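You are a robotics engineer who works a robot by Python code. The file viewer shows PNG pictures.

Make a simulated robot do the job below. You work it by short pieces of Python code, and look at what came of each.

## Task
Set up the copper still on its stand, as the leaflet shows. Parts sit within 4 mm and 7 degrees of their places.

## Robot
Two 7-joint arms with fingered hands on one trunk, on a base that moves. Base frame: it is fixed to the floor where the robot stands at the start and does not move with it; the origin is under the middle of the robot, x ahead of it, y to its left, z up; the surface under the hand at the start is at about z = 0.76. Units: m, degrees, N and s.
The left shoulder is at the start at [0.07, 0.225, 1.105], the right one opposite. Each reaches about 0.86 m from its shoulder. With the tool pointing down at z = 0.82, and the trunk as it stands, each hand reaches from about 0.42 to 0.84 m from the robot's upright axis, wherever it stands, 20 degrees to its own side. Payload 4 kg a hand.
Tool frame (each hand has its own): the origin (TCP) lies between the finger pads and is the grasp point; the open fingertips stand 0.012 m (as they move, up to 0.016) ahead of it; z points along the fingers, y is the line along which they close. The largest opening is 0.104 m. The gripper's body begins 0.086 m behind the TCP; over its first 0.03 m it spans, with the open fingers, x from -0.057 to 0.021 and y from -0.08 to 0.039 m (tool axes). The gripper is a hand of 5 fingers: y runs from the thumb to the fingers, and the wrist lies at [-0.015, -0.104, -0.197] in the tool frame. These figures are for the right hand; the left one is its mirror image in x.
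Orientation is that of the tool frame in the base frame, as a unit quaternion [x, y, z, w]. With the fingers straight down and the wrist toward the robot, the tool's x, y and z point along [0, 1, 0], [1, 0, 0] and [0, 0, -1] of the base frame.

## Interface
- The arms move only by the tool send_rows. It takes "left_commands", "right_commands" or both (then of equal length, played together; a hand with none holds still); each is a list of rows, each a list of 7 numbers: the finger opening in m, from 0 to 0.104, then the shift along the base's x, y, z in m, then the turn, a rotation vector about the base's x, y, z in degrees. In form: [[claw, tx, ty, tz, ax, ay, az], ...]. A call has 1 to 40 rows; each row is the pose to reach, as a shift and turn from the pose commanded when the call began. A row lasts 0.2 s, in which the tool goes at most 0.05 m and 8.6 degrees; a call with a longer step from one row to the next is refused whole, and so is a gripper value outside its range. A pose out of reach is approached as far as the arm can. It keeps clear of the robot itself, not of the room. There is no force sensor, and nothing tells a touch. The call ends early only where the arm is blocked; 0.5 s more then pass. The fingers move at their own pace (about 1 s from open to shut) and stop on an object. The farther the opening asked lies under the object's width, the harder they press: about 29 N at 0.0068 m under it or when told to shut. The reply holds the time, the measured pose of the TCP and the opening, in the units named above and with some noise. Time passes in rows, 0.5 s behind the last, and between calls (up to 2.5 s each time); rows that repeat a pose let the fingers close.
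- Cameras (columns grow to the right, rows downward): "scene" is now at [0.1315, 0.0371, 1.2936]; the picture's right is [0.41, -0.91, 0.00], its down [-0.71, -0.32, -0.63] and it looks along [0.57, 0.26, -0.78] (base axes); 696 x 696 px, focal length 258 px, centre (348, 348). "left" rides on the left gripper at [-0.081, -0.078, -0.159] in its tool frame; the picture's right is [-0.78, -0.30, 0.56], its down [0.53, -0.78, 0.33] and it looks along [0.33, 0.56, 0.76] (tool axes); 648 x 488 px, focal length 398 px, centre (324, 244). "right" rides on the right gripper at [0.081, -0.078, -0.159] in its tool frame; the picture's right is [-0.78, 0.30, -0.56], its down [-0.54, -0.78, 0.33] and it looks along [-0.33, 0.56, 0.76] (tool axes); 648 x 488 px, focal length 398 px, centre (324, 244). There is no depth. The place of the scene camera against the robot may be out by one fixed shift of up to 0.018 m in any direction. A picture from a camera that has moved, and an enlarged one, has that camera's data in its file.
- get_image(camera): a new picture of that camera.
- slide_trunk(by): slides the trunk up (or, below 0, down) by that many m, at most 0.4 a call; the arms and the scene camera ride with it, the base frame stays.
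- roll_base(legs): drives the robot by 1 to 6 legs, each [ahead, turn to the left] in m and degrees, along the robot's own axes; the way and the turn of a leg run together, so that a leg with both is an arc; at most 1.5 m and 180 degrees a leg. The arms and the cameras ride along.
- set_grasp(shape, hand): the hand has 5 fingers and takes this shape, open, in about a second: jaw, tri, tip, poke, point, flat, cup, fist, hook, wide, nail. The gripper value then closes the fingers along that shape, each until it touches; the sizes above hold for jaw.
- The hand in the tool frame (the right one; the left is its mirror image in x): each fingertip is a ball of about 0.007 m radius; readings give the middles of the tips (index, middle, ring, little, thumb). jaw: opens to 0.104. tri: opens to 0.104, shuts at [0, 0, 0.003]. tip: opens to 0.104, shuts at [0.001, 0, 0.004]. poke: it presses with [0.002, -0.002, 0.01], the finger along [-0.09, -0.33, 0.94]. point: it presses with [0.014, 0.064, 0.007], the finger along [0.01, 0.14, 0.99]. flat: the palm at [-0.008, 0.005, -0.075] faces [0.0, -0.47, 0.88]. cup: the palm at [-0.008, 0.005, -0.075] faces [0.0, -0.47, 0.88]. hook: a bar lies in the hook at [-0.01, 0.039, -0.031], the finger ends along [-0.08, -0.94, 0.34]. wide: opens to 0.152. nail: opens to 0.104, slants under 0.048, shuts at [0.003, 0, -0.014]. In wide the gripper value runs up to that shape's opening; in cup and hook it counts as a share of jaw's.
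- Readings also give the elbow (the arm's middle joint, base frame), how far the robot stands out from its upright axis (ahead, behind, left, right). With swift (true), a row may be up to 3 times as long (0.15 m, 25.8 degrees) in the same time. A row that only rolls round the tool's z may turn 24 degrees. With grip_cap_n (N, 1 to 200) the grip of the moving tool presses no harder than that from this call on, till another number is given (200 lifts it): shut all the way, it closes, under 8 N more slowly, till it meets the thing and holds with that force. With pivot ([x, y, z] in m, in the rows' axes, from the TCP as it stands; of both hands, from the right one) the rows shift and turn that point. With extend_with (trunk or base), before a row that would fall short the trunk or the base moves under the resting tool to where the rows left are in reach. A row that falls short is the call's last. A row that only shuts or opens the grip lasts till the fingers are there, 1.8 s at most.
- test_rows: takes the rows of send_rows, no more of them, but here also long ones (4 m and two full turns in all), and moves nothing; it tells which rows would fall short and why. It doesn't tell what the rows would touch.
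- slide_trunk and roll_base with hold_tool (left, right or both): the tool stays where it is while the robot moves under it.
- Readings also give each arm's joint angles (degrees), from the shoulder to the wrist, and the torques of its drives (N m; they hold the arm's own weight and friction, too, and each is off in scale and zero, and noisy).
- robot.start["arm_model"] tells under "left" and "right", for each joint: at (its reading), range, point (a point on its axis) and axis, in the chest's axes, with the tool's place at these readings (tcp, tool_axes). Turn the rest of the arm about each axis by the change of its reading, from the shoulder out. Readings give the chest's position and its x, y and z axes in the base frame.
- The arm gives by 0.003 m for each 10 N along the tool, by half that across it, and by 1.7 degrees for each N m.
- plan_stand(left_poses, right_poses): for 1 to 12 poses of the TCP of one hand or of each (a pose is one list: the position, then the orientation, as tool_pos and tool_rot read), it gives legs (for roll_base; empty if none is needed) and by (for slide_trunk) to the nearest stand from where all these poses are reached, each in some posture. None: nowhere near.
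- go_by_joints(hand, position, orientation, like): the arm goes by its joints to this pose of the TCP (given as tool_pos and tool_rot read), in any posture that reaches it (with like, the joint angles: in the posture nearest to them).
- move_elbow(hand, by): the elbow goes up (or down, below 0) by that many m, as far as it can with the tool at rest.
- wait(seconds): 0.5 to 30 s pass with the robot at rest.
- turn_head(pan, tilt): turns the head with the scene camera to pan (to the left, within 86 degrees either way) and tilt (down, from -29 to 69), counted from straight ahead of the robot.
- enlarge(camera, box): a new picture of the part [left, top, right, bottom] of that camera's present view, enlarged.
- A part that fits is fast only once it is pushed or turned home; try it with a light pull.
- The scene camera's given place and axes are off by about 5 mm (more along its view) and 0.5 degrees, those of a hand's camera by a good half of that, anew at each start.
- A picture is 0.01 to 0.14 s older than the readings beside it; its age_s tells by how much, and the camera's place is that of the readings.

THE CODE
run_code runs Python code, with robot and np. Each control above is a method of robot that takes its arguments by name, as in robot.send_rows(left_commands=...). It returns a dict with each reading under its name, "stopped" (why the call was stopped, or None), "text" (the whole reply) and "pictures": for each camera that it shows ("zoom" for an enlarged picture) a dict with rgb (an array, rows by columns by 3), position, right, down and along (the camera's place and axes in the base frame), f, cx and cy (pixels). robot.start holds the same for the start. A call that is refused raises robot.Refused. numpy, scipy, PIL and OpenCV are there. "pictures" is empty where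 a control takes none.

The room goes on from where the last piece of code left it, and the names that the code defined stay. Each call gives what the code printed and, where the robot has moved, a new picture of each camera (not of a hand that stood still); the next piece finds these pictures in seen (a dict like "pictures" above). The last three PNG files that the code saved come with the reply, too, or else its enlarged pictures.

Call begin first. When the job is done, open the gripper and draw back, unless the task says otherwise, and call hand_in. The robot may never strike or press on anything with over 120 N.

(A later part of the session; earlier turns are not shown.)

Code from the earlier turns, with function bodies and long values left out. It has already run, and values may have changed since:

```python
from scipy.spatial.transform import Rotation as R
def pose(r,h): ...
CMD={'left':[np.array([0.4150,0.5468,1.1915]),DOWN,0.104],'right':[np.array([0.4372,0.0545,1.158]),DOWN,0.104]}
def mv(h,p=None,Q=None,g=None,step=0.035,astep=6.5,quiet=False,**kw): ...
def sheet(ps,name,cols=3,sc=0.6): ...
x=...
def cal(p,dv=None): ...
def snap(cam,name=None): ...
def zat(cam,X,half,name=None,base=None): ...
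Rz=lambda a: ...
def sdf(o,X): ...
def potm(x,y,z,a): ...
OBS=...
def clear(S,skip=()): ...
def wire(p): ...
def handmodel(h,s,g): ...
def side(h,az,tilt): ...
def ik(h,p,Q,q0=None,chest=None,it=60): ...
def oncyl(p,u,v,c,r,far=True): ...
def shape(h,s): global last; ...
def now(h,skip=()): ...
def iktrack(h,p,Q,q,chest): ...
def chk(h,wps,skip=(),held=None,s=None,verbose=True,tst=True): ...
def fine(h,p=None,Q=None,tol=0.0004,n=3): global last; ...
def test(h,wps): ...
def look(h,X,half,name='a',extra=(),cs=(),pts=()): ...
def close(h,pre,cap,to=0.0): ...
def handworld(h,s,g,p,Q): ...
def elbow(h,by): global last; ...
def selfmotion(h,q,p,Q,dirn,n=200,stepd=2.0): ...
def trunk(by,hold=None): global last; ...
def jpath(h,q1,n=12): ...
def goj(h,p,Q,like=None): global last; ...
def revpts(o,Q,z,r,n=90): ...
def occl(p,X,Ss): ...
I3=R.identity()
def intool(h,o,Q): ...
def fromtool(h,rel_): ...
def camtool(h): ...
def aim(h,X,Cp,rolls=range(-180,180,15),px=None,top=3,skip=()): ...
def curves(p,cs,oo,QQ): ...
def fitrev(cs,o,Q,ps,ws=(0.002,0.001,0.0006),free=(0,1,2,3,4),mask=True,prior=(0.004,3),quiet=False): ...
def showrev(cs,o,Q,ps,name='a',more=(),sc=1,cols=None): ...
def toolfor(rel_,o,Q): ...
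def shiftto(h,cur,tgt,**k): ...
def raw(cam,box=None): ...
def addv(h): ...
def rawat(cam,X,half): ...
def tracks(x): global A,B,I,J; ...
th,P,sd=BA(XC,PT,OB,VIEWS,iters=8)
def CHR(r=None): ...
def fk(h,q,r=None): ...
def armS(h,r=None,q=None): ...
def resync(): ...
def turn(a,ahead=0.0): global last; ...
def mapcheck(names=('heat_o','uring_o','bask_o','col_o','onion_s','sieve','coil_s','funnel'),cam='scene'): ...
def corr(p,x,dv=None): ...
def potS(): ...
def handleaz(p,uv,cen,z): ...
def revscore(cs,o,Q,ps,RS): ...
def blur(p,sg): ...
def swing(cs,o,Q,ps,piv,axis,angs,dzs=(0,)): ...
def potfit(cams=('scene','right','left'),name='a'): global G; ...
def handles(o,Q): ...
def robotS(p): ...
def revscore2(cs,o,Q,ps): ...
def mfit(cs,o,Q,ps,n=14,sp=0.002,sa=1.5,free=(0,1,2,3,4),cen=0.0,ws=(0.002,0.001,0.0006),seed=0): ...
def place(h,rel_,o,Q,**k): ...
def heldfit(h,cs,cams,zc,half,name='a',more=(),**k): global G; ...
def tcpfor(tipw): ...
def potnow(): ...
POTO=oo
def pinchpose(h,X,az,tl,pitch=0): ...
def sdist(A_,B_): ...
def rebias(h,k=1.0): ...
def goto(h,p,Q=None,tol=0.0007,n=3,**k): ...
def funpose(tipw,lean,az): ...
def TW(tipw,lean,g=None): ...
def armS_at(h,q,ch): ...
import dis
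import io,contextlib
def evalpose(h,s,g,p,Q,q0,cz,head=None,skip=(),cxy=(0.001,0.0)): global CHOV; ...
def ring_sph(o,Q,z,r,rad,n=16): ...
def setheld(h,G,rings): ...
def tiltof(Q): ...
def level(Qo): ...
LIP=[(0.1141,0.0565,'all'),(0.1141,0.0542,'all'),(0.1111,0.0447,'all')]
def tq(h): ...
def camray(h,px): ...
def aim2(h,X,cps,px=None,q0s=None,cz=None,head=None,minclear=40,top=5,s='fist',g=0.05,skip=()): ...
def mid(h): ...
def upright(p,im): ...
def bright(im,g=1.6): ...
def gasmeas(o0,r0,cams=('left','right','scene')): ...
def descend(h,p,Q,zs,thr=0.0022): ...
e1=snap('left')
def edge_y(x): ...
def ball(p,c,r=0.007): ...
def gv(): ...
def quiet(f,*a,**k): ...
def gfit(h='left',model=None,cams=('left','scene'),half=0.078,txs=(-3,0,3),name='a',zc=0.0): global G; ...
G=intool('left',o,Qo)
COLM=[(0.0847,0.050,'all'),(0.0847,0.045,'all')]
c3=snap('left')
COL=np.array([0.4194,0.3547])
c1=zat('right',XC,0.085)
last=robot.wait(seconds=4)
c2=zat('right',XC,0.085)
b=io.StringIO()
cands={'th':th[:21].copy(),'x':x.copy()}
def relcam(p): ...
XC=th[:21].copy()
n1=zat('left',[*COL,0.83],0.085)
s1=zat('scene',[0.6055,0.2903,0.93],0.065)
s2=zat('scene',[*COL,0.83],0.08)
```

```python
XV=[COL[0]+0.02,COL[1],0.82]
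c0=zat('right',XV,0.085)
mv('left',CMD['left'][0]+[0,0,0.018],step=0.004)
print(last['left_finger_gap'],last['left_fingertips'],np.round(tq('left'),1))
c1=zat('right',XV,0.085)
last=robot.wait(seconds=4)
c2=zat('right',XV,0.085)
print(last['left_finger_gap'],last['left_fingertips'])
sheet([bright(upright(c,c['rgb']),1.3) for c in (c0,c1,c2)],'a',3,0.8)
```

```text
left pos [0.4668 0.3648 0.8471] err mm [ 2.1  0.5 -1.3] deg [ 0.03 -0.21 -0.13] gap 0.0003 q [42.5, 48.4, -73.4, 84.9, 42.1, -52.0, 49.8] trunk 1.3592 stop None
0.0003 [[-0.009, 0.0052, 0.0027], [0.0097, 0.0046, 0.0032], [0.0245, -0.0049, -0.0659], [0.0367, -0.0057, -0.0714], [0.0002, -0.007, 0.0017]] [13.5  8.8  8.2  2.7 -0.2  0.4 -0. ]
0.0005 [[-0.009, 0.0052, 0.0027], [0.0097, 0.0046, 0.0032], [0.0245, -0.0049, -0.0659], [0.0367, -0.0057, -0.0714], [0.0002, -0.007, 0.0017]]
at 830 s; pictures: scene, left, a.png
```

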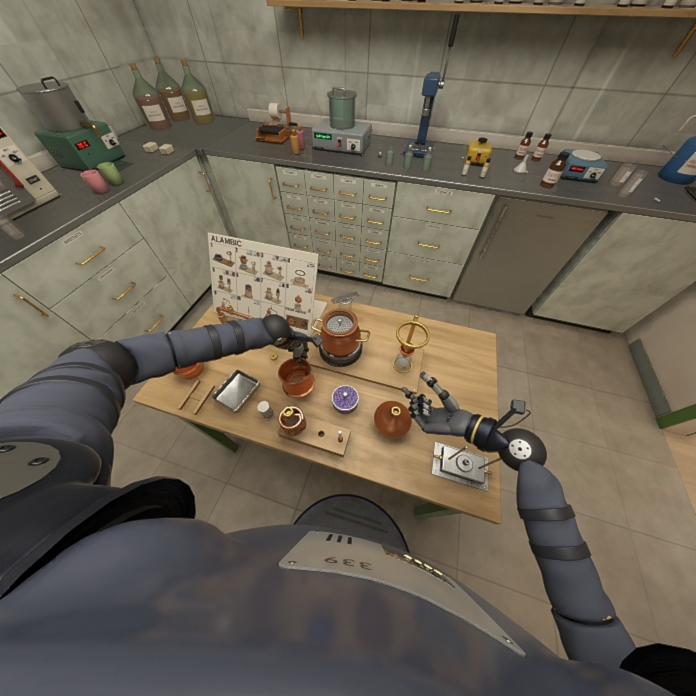

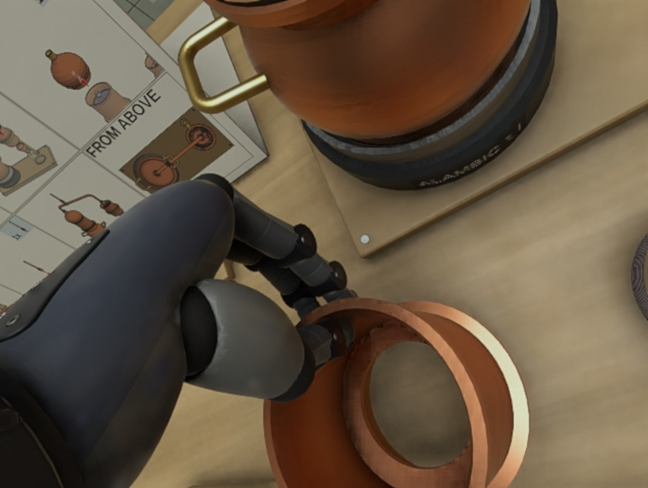

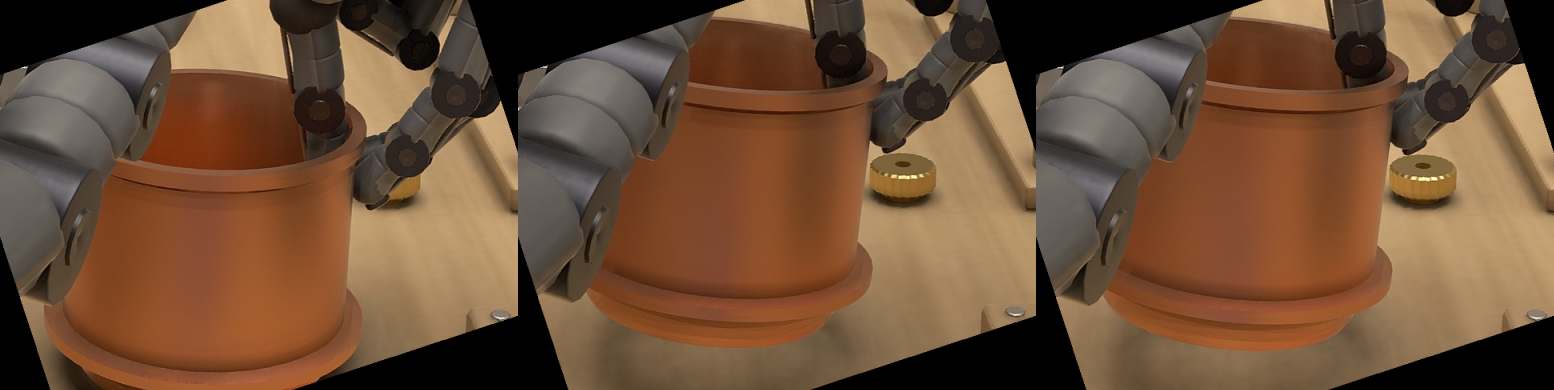

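```python
COLM=[(0.0847,0.050,'all'),(0.0847,0.045,'all'),(0.019,0.0525,'near'),(0.0145,0.0525,'near'),((0.022,0.078),0.0475,'sil')]
def gfit(model,h='left',cams=('left','scene','right'),half=0.08,zc=0.04,tr=(-4,0,4),name='a',cen=None,sp=0.0012,more=()):
    global G
    o,Qo=fromtool(h,G); cen=zc if cen is None else cen
    ps=[zat(c,o+Qo.apply([0,0,zc]),half) for c in cams]; best=[]
    c0=o+Qo.apply([0,0,cen])
    for tx in tr:
        for ty in tr:
            Qs=R.from_rotvec(np.radians([-ty,tx,0]))*Qo
            b=io.StringIO()
            with contextlib.redirect_stdout(b): r_=mfit(model,c0-Qs.apply([0,0,cen]),Qs,ps,sp=sp,sa=1,n=4 if len(tr)>1 else 14,cen=cen)
            best.append((float(b.getvalue().split()[0]),r_[0],r_[1]))
    best.sort(key=lambda r:-r[0]); s,o,Qo=best[0]
    G=intool(h,o,Qo); print('fit',[round(b[0],2) for b in best[:5]],o,tiltof(Qo),G[0])
    showrev(model,o,Qo,ps,name); return o,Qo,ps
G=intool('left',np.array([0.4165,0.349,0.781]),R.from_rotvec(np.radians([-5,3,0])))
o,Qo,ps=gfit(COLM,cen=0.07,name='b')
col_obs=OBS.pop('col')
setheld('left',G,[(0.003,0.04,0.003),(0.017,0.05,0.003),(0.05,0.045,0.003),(0.082,0.047,0.003)])
pt,Qt=toolfor(G,np.array([0.6053,0.2903,0.965]),level(Qo))
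p0=CMD['left'][0]; wps=[(p0+[-0.01,0,0.1],CMD['left'][1],0),(np.r_[p0[:2],pt[2]+0.015],Qt,0),(pt+[0,0,0.015],Qt,0),(pt,Qt,0)]
chk('left',wps)
```

```text
fit [3.92, 3.54, 3.44, 3.18, 3.03] [0.4125 0.3479 0.7848] [5.8 5. ] [-0.0053 -0.0389  0.0746]
[0.455 0.364 0.948] hand [(46, 'pot'), (56, 'gasket'), (71, 'heater')] arm [(171, 'gasket')] held [(37, 'table'), (41, 'coil')] ik 0.0 [ 48  57 -70 101  48 -64  51]
[0.465 0.364 1.049] hand [(87, 'gasket'), (88, 'pot'), (127, 'sieve')] arm [(254, 'gasket')] held [(60, 'coil'), (89, 'white')] ik 0.0 [ 56  61 -67 113  47 -75  54]
[0.653 0.301 1.049] hand [(101, 'sieve'), (105, 'gasket'), (111, 'pot')] arm [(277, 'sieve')] held [(43, 'sieve'), (49, 'gasket')] ik 0.0 [ 68  27 -69  67  47 -72  41]
[0.653 0.301 1.034] hand [(91, 'gasket'), (93, 'sieve'), (96, 'pot')] arm [(262, 'sieve')] held [(34, 'gasket'), (39, 'pot')] ik 0.0 [ 67  27 -69  66  46 -70  41]
every row is in reach
at 830 s; pictures: scene, b.png
```

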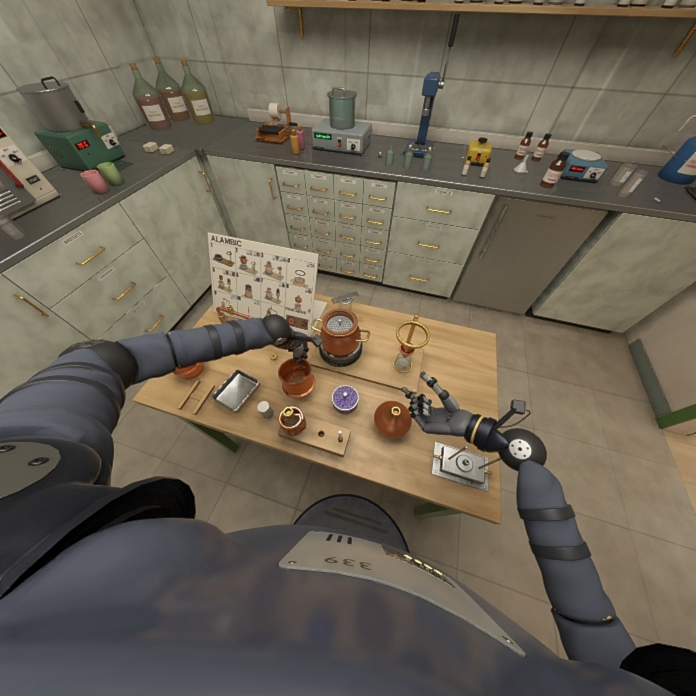

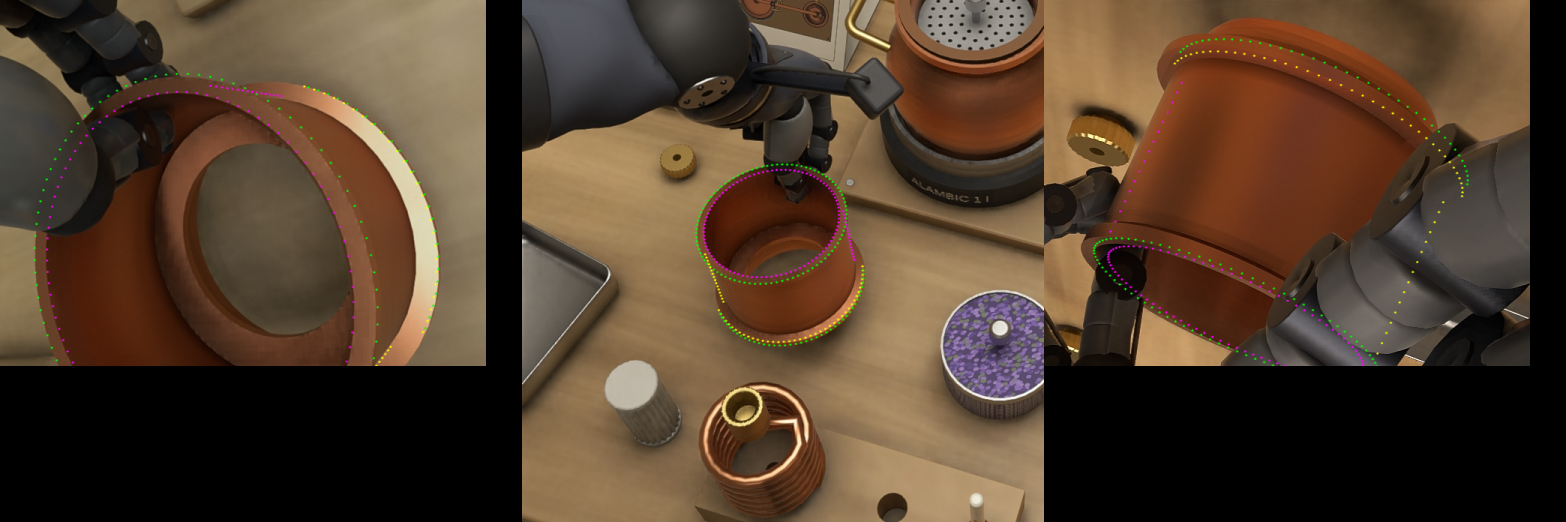

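```python
for p_,Q_,g_ in wps[:-1]: mv('left',p_,Q_,step=0.02,astep=3,quiet=True)
pt,Qt=toolfor(G,np.array([0.6053,0.2903,0.952]),level(Qo))
goto('left',pt,Qt,step=0.012)
o,Qo,ps=gfit(COLM,cams=('left','scene'),tr=(-2,2),cen=0.07,half=0.09,zc=0.025)
r1=zat('right',[0.6053,0.2903,0.975],0.085)
sheet([bright(upright(r1,r1['rgb']),1.3)],'b',1,1.5)
```

```text
left pos [0.6535 0.3004 1.0216] err mm [ 0.4 -0.9  1. ] deg [ 0.23 -0.19  0.17] gap 0.001 q [66.0, 26.0, -68.9, 64.7, 44.7, -69.0, 41.1] trunk 1.3603 stop None
fit [2.87, 2.66, 2.59, 2.48] [0.6085 0.2919 0.9529] [-2.4 -2.6] [-0.0035 -0.036   0.0743]
at 841 s; pictures: scene, left, a.png, b.png
```

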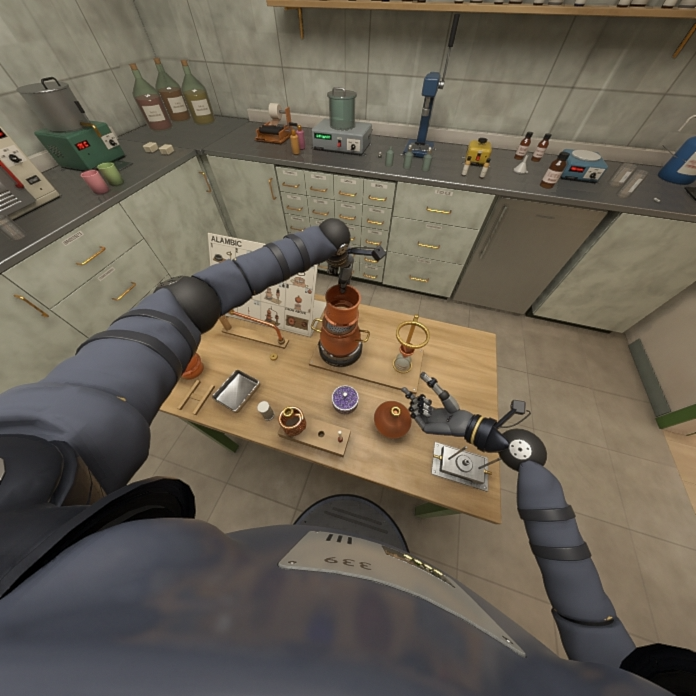

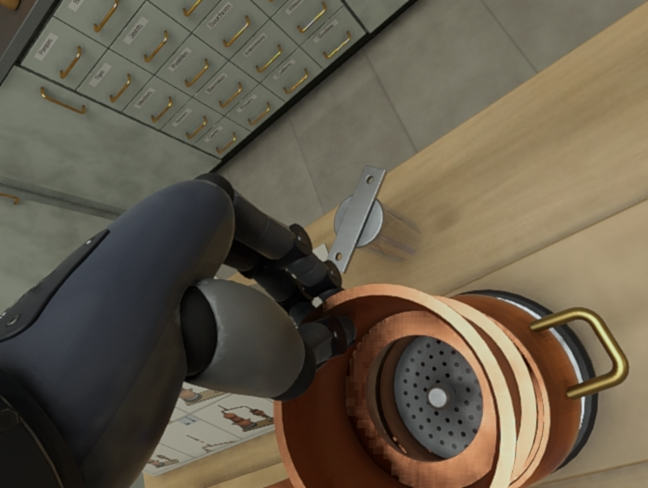

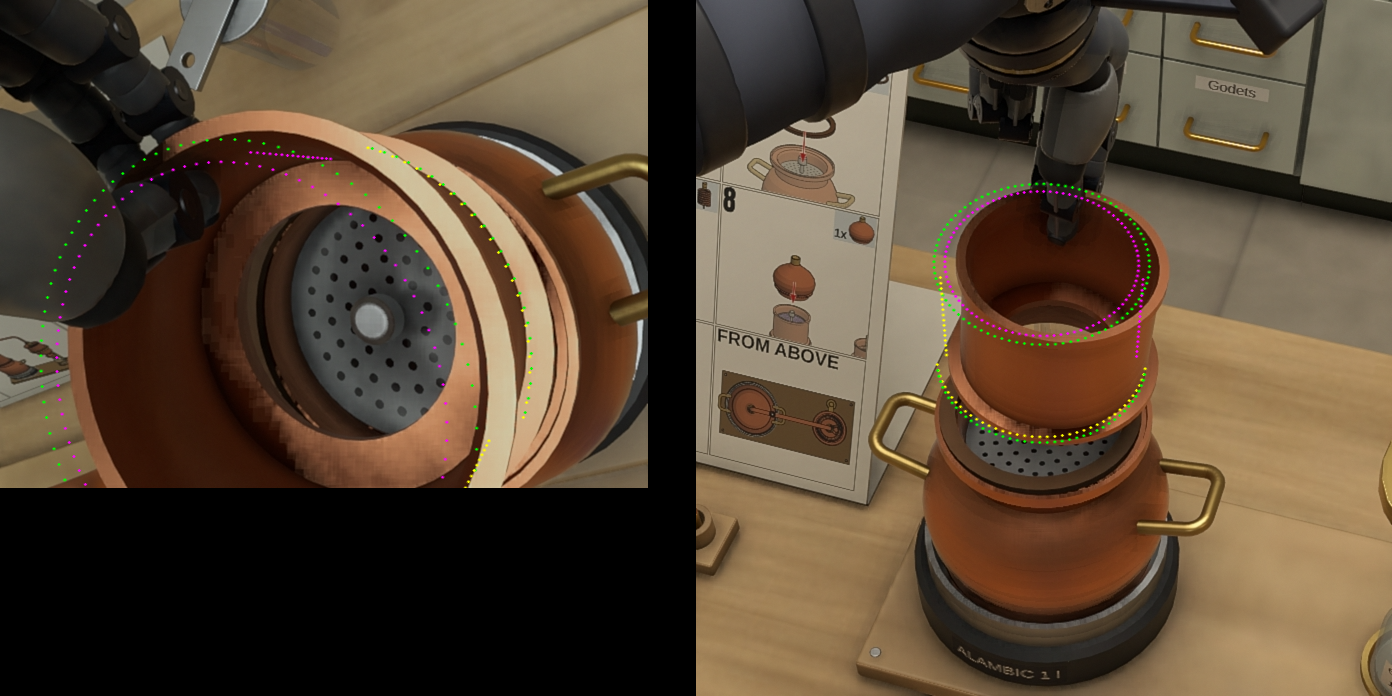

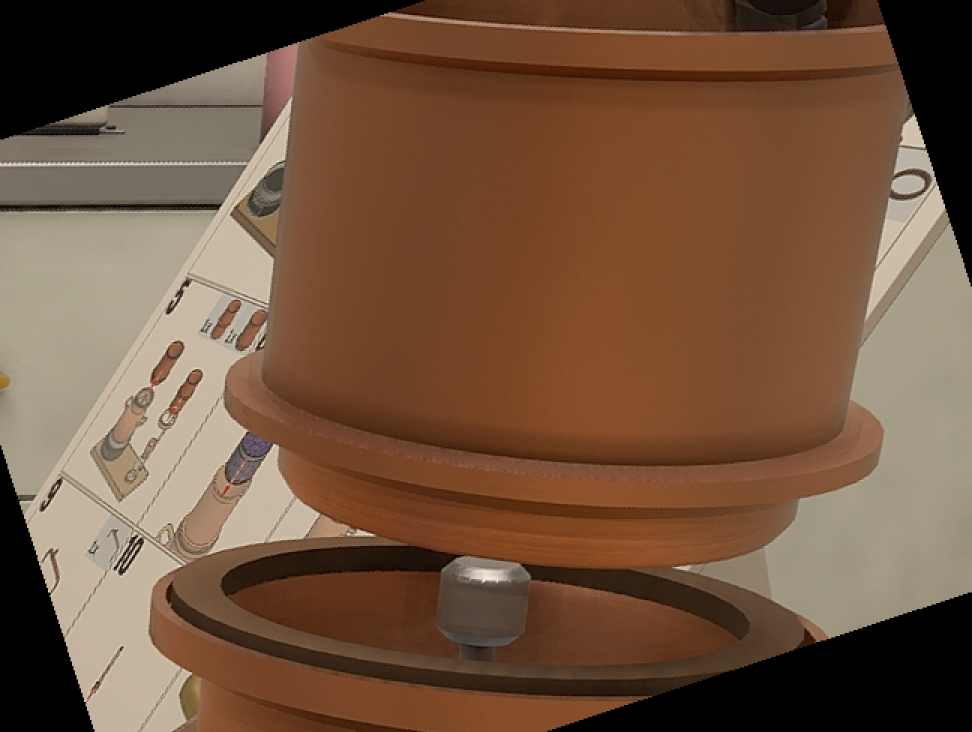

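```python
G=intool('left',np.array([0.611,0.283,0.953]),I3)
o,Qo,ps=gfit(COLM,cams=('left','scene'),tr=(-3,0,3),cen=0.08,half=0.09,zc=0.035,sp=0.0025)
print(last['left_fingertips'])
```

```text
fit [5.65, 5.63, 4.55, 4.38, 4.37] [0.6087 0.2864 0.9517] [ 0.7 -4.6] [-0.009  -0.0369  0.0751]
[[-0.0065, 0.0075, 0.0047], [0.0111, 0.0033, 0.0013], [0.0245, -0.0049, -0.0659], [0.0367, -0.0057, -0.0714], [-0.0025, -0.005, 0.0014]]
at 841 s; pictures: a.png
```

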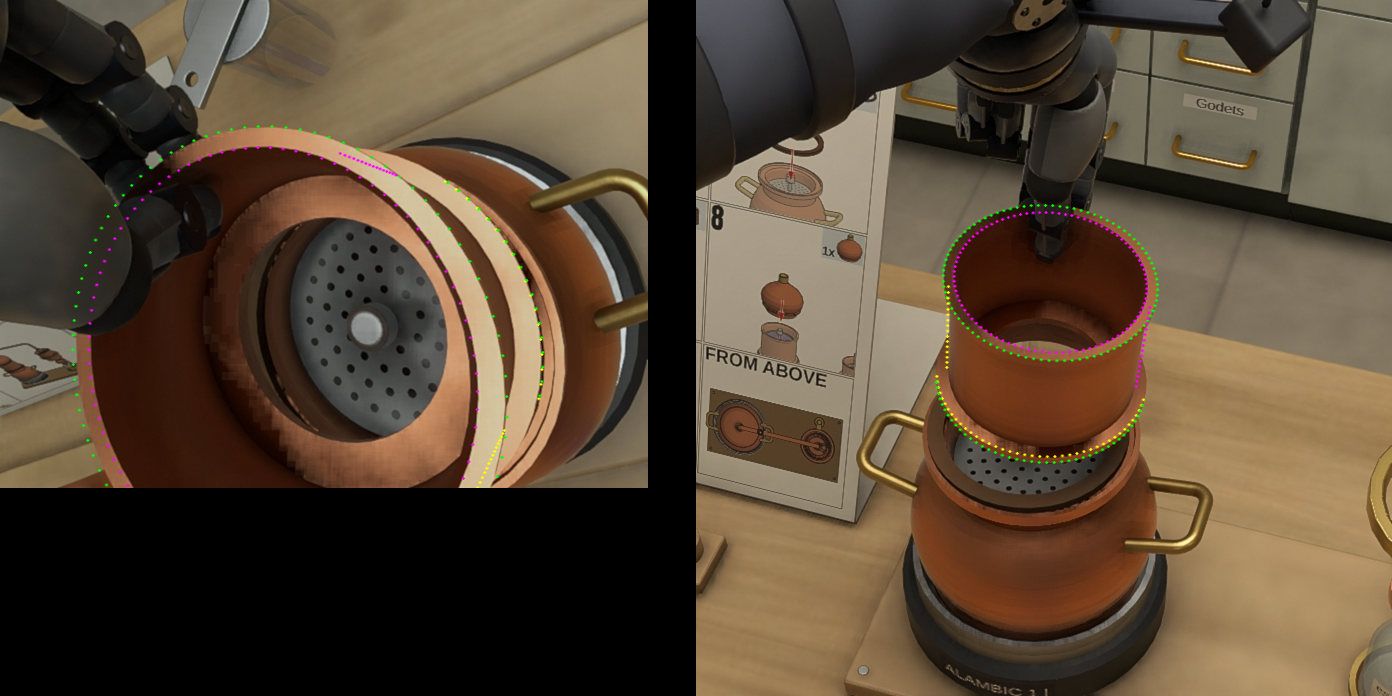

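```python
TG=np.array([0.6054,0.2906,0.936])
pt,Qt=toolfor(G,TG,level(Qo))
goto('left',pt,Qt,step=0.008,n=2)
o,Qo,ps=gfit(COLM,cams=('left','scene'),tr=(-1.5,1.5),cen=0.06,half=0.09,zc=0.035,sp=0.0015)
r1=zat('right',[0.6053,0.2903,0.945],0.075)
sheet([bright(upright(r1,r1['rgb']),1.3)],'b',1,1.3)
```

```text
left pos [0.6506 0.309  1.0036] err mm [ 1.2 -1.2 -1.5] deg [ 0.21 -0.17 -0.09] gap 0.0 q [63.1, 28.1, -66.7, 64.4, 47.4, -64.6, 39.2] trunk 1.3603 stop None
fit [3.56, 3.42, 3.31, 3.18] [0.604  0.2909 0.9359] [2.2 0.4] [-0.0072 -0.0396  0.0739]
at 844 s; pictures: scene, left, a.png, b.png
```

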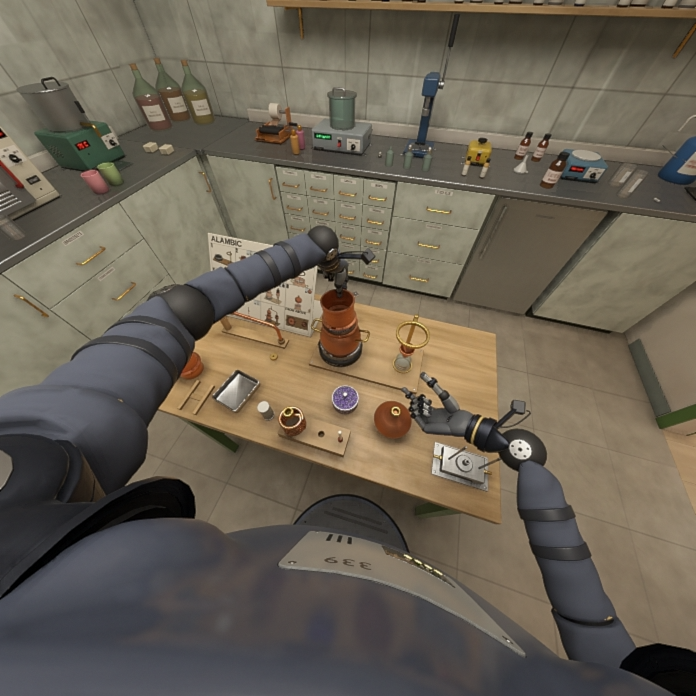

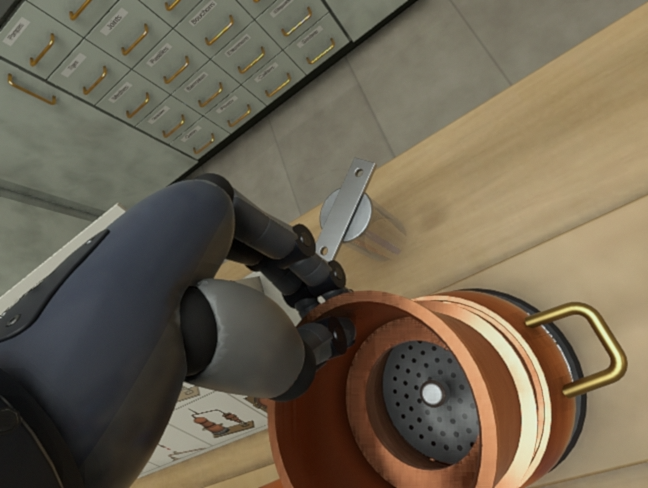

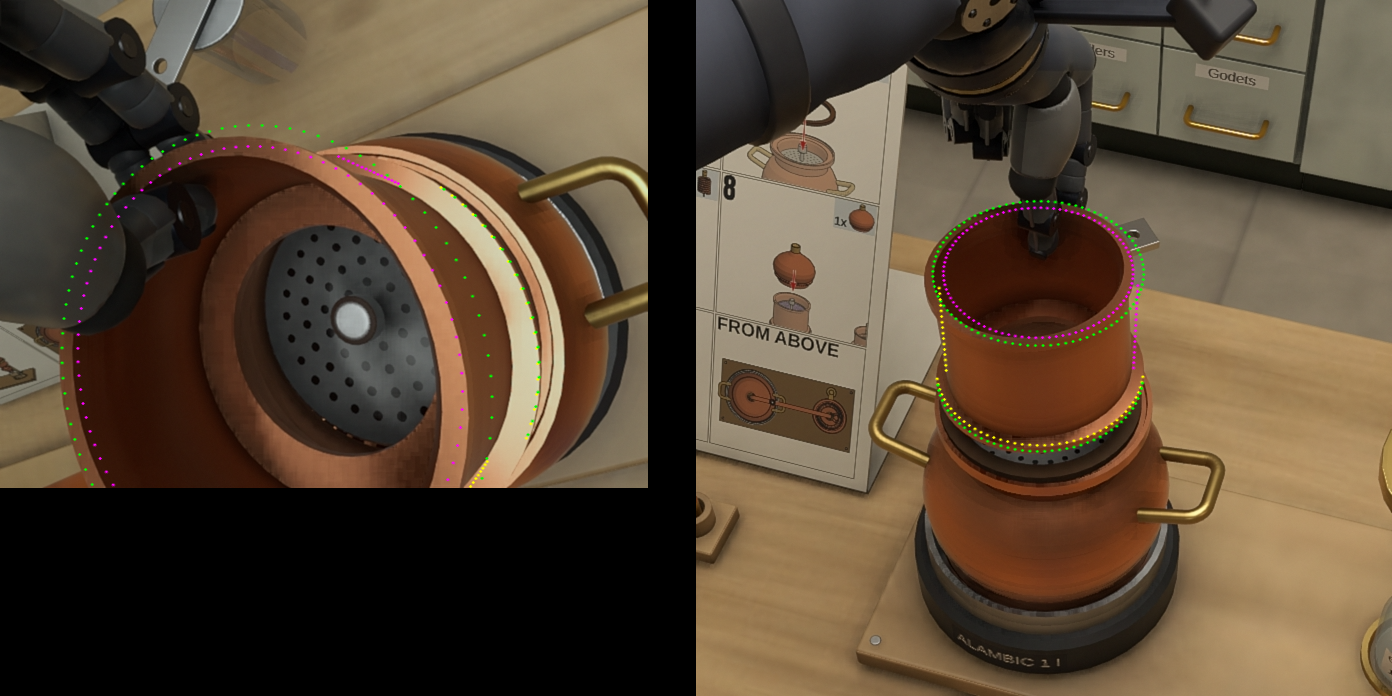

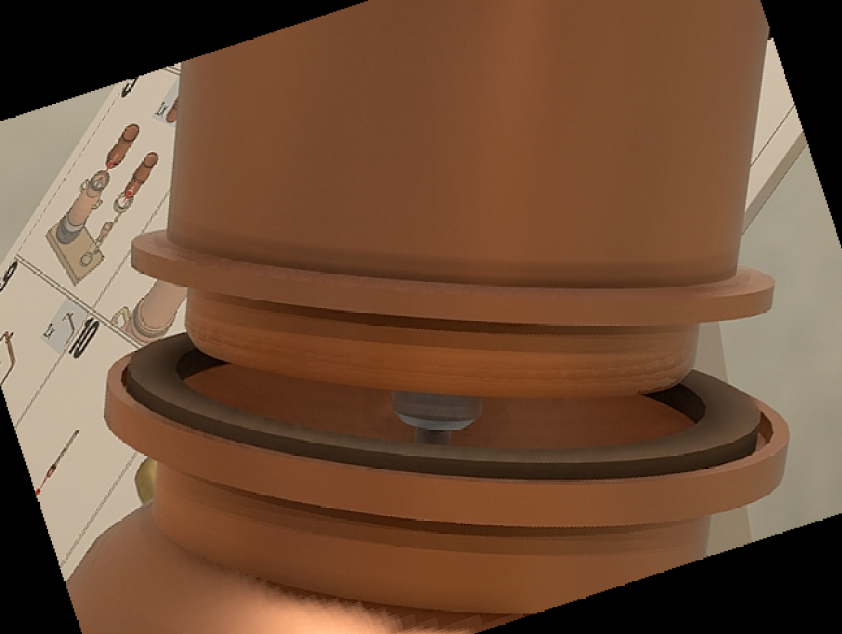

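```python
G=intool('left',np.array([0.6055,0.291,0.936]),R.from_rotvec(np.radians([-4,0,0])))
o,Qo,ps=gfit(COLM,cams=('left','scene'),tr=(-3,0,3),cen=0.02,half=0.09,zc=0.035,sp=0.002)
print(last['left_fingertips'])
```

```text
fit [5.22, 5.14, 4.39, 4.35, 3.99] [0.604  0.2894 0.9359] [1.  4.2] [-0.0087 -0.0398  0.074 ]
[[-0.0092, 0.0049, 0.0041], [0.008, 0.0045, 0.0034], [0.0245, -0.0049, -0.0659], [0.0367, -0.0057, -0.0714], [-0.0025, -0.005, 0.0014]]
at 844 s; pictures: a.png
```

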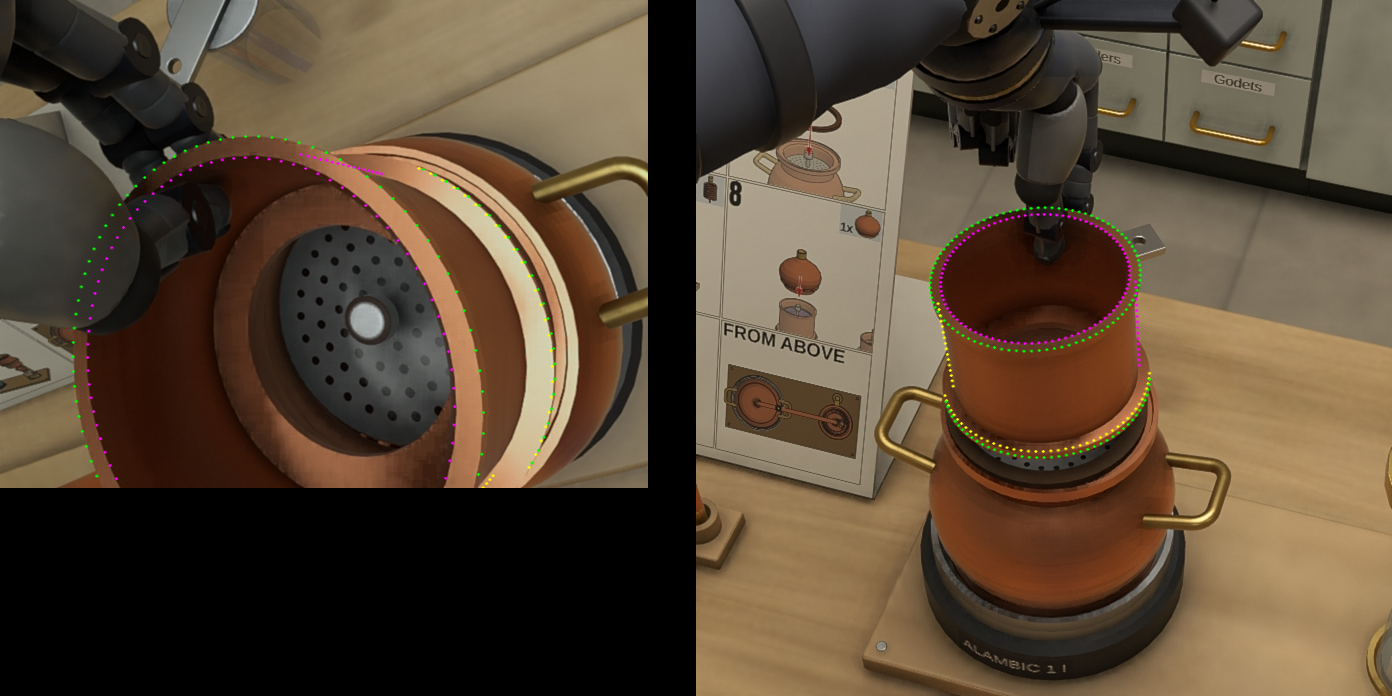

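```python
Qh=R.from_rotvec(np.radians([1.5,0,0]))*Qo
pt,Qt=toolfor(G,np.array([0.605,0.2902,0.925]),Qh)
pnow=pose(last,'left')[0]
mv('left',pt+(CMD['left'][0]-pnow)*[1,1,0],Qt,step=0.003)
print(np.round(tq('left'),1))
o,Qo,ps=gfit(COLM,cams=('left','scene'),tr=(-3,0,3),cen=0.01,half=0.09,zc=0.035,sp=0.0015)
r1=zat('right',[0.6053,0.2903,0.945],0.075)
sheet([bright(upright(r1,r1['rgb']),1.3)],'b',1,1.3)
```

```text
left pos [0.6511 0.306  0.9958] err mm [ 0.7 -3.3  2.6] deg [-0.1  -0.1   0.07] gap 0.0019 q [63.7, 27.2, -69.0, 63.4, 46.5, -63.7, 40.4] trunk 1.3597 stop None
[13.9  4.6  4.7  1.3 -0.2 -0.6 -0. ]
fit [4.73, 4.63, 4.18, 4.15, 3.98] [0.605  0.2898 0.9275] [0.8 0.8] [-0.0071 -0.0392  0.074 ]
at 845 s; pictures: scene, left, a.png, b.png
```

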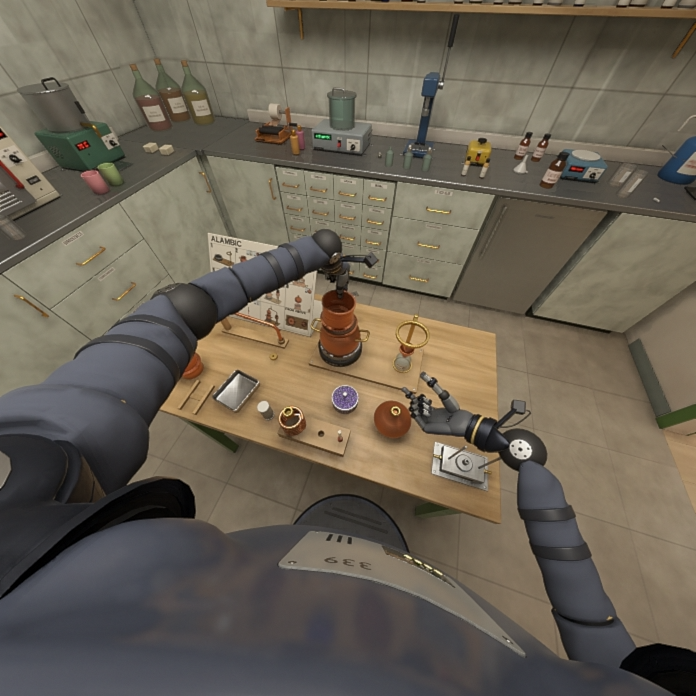

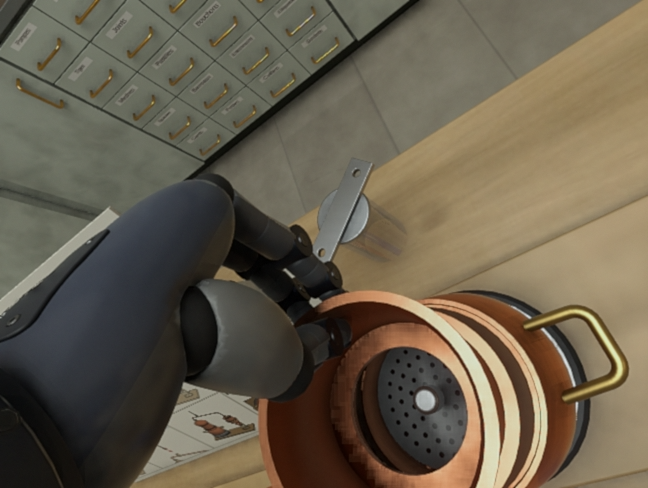

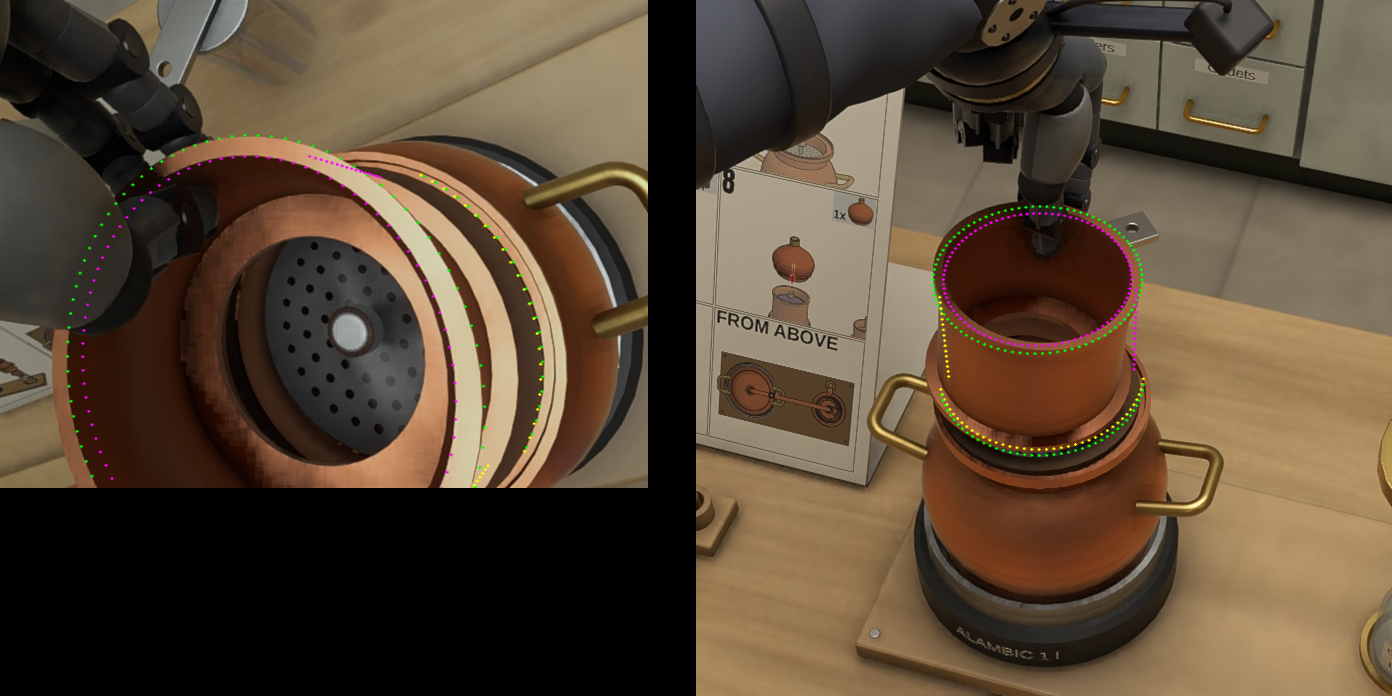

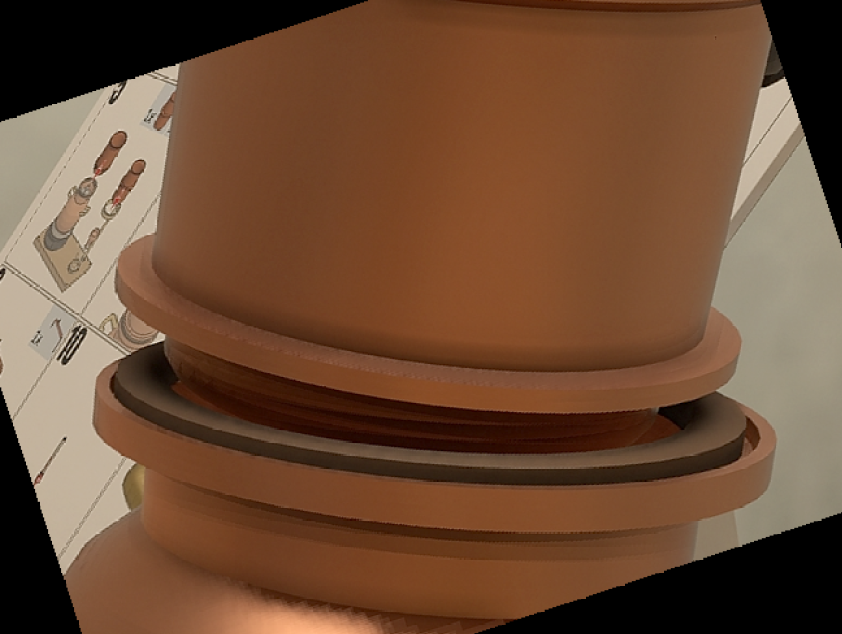

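```python
ra=zat('right',[0.6053,0.2903,0.955],0.085); sa_=zat('scene',[0.6053,0.2903,0.955],0.085)
last=robot.wait(seconds=0.6)
rb=zat('right',[0.6053,0.2903,0.955],0.085); sb_=zat('scene',[0.6053,0.2903,0.955],0.085)
G=intool('left',np.array([0.603,0.297,0.928]),R.from_rotvec(np.radians([5,1,0])))
o,Qo,ps=gfit(COLM,cams=('left','scene'),tr=(-3,0,3),cen=0.06,half=0.09,zc=0.035,sp=0.002)
sheet([bright(upright(ra,ra['rgb']),1.3),bright(upright(rb,rb['rgb']),1.3),sa_['rgb'],sb_['rgb']],'b',2,0.9)
print(last['left_fingertips'],np.round(tq('left'),1))
```

```text
fit [2.49, 2.44, 2.31, 2.19, 2.17] [0.5974 0.2991 0.931 ] [ 3.5 -8.3] [ 0.0028 -0.0453  0.0687]
[[-0.0093, 0.0038, 0.0034], [0.0076, 0.0049, 0.003], [0.0245, -0.0049, -0.0659], [0.0357, -0.0054, -0.0708], [0.0001, -0.0034, 0.0003]] [18.   3.9  7.8  2.1 -0.6  0.4 -0. ]
at 846 s; pictures: scene, left, a.png, b.png
```

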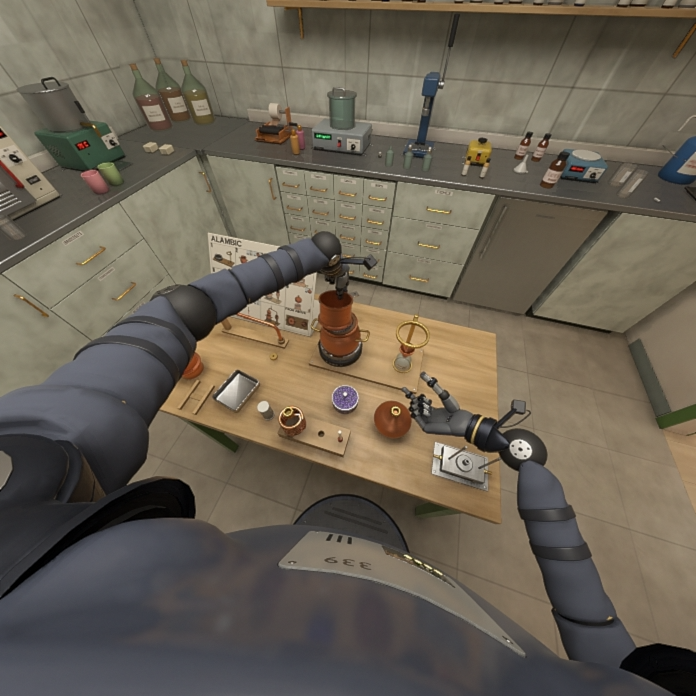

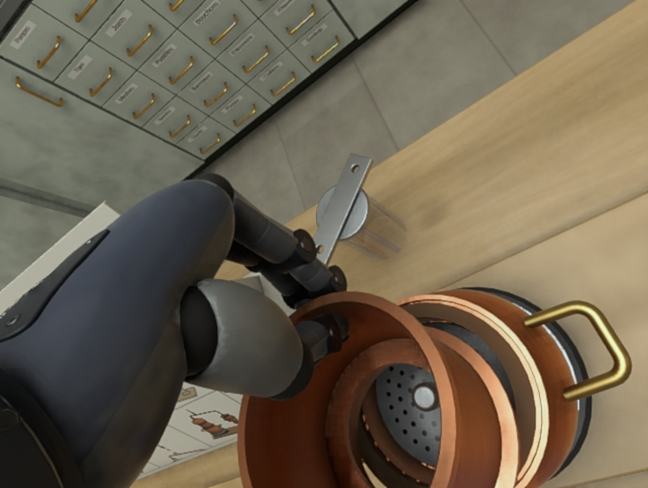

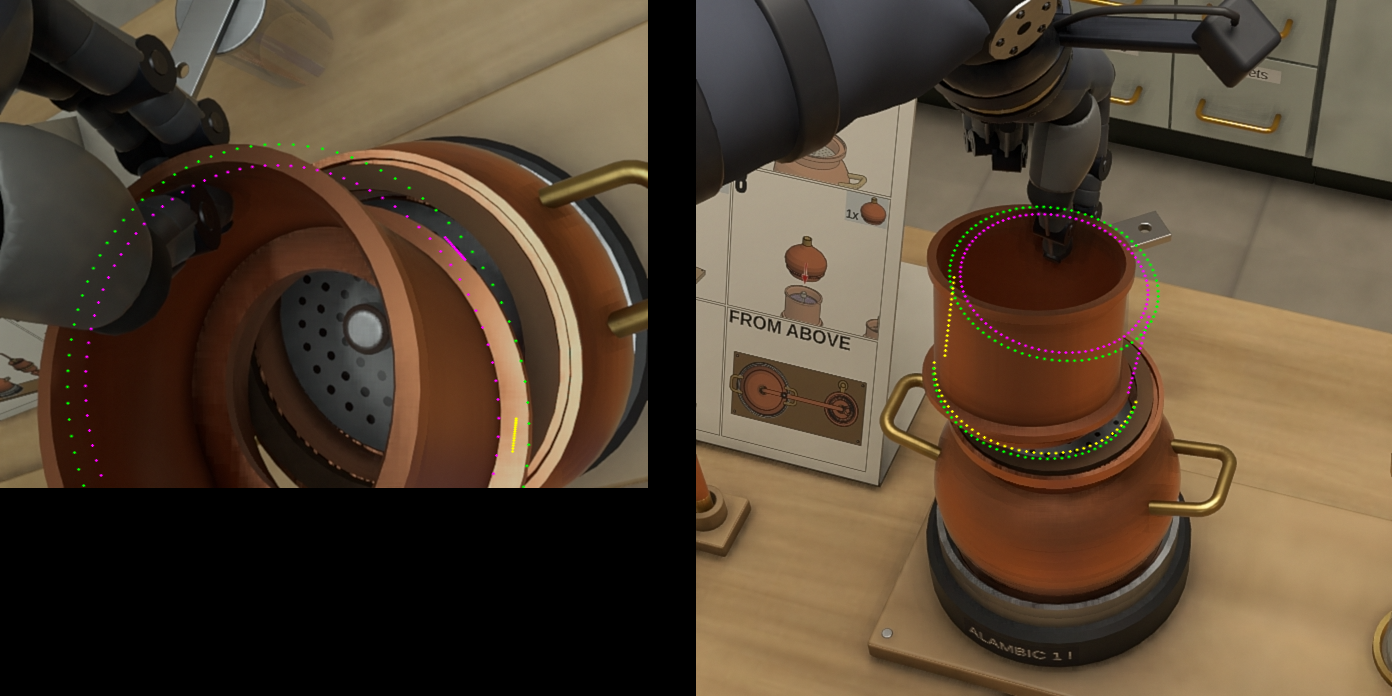

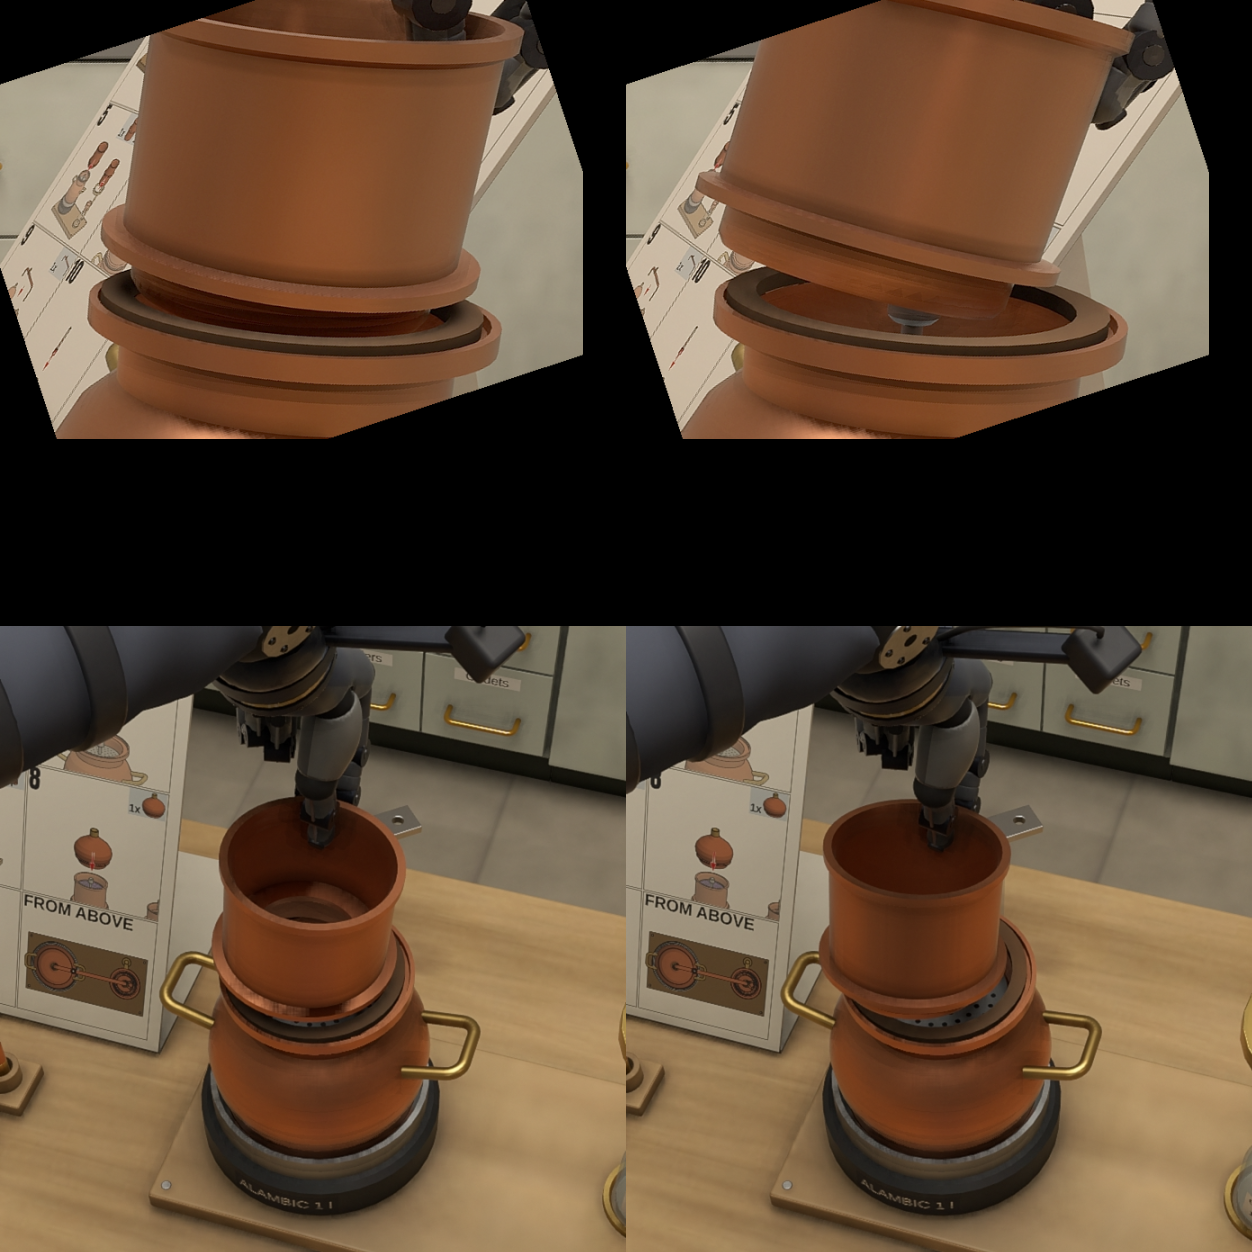

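```python
mv('left',CMD['left'][0]+[0,0,0.009],step=0.004,grip_cap_n=14)
ims=[]
for i in range(4):
    a=zat('right',[0.6053,0.2903,0.97],0.095); s=zat('scene',[0.6053,0.2903,0.965],0.08)
    ims+=[(bright(upright(a,a['rgb']),1.3),s['rgb'][100:588,24:672])]
    print(last['clock'],last['left_finger_gap'],last['left_fingertips'][:2],last['left_fingertips'][4])
    if i<3: last=robot.wait(seconds=0.5)
sheet([i[0] for i in ims]+[i[1] for i in ims],'a',4,0.6)
```

```text
left pos [0.6501 0.3076 1.0011] err mm [-0.3 -1.7 -1.1] deg [-0.08 -0.26  0.07] gap 0.0 q [63.8, 27.9, -68.7, 64.7, 46.4, -64.4, 40.8] trunk 1.359 stop None
847.4 0.0 [[-0.0076, 0.0059, 0.004], [0.009, 0.0051, 0.0031]] [-0.0016, -0.0057, 0.002]
847.9 0.0 [[-0.0076, 0.0059, 0.004], [0.009, 0.0051, 0.0031]] [-0.0016, -0.0057, 0.002]
848.4 0.0 [[-0.0076, 0.0059, 0.004], [0.009, 0.0051, 0.0031]] [-0.0013, -0.0061, 0.0021]
848.9 0.0 [[-0.0076, 0.0059, 0.004], [0.009, 0.0051, 0.0031]] [-0.0013, -0.0061, 0.0021]
at 849 s; pictures: scene, left, a.png
```

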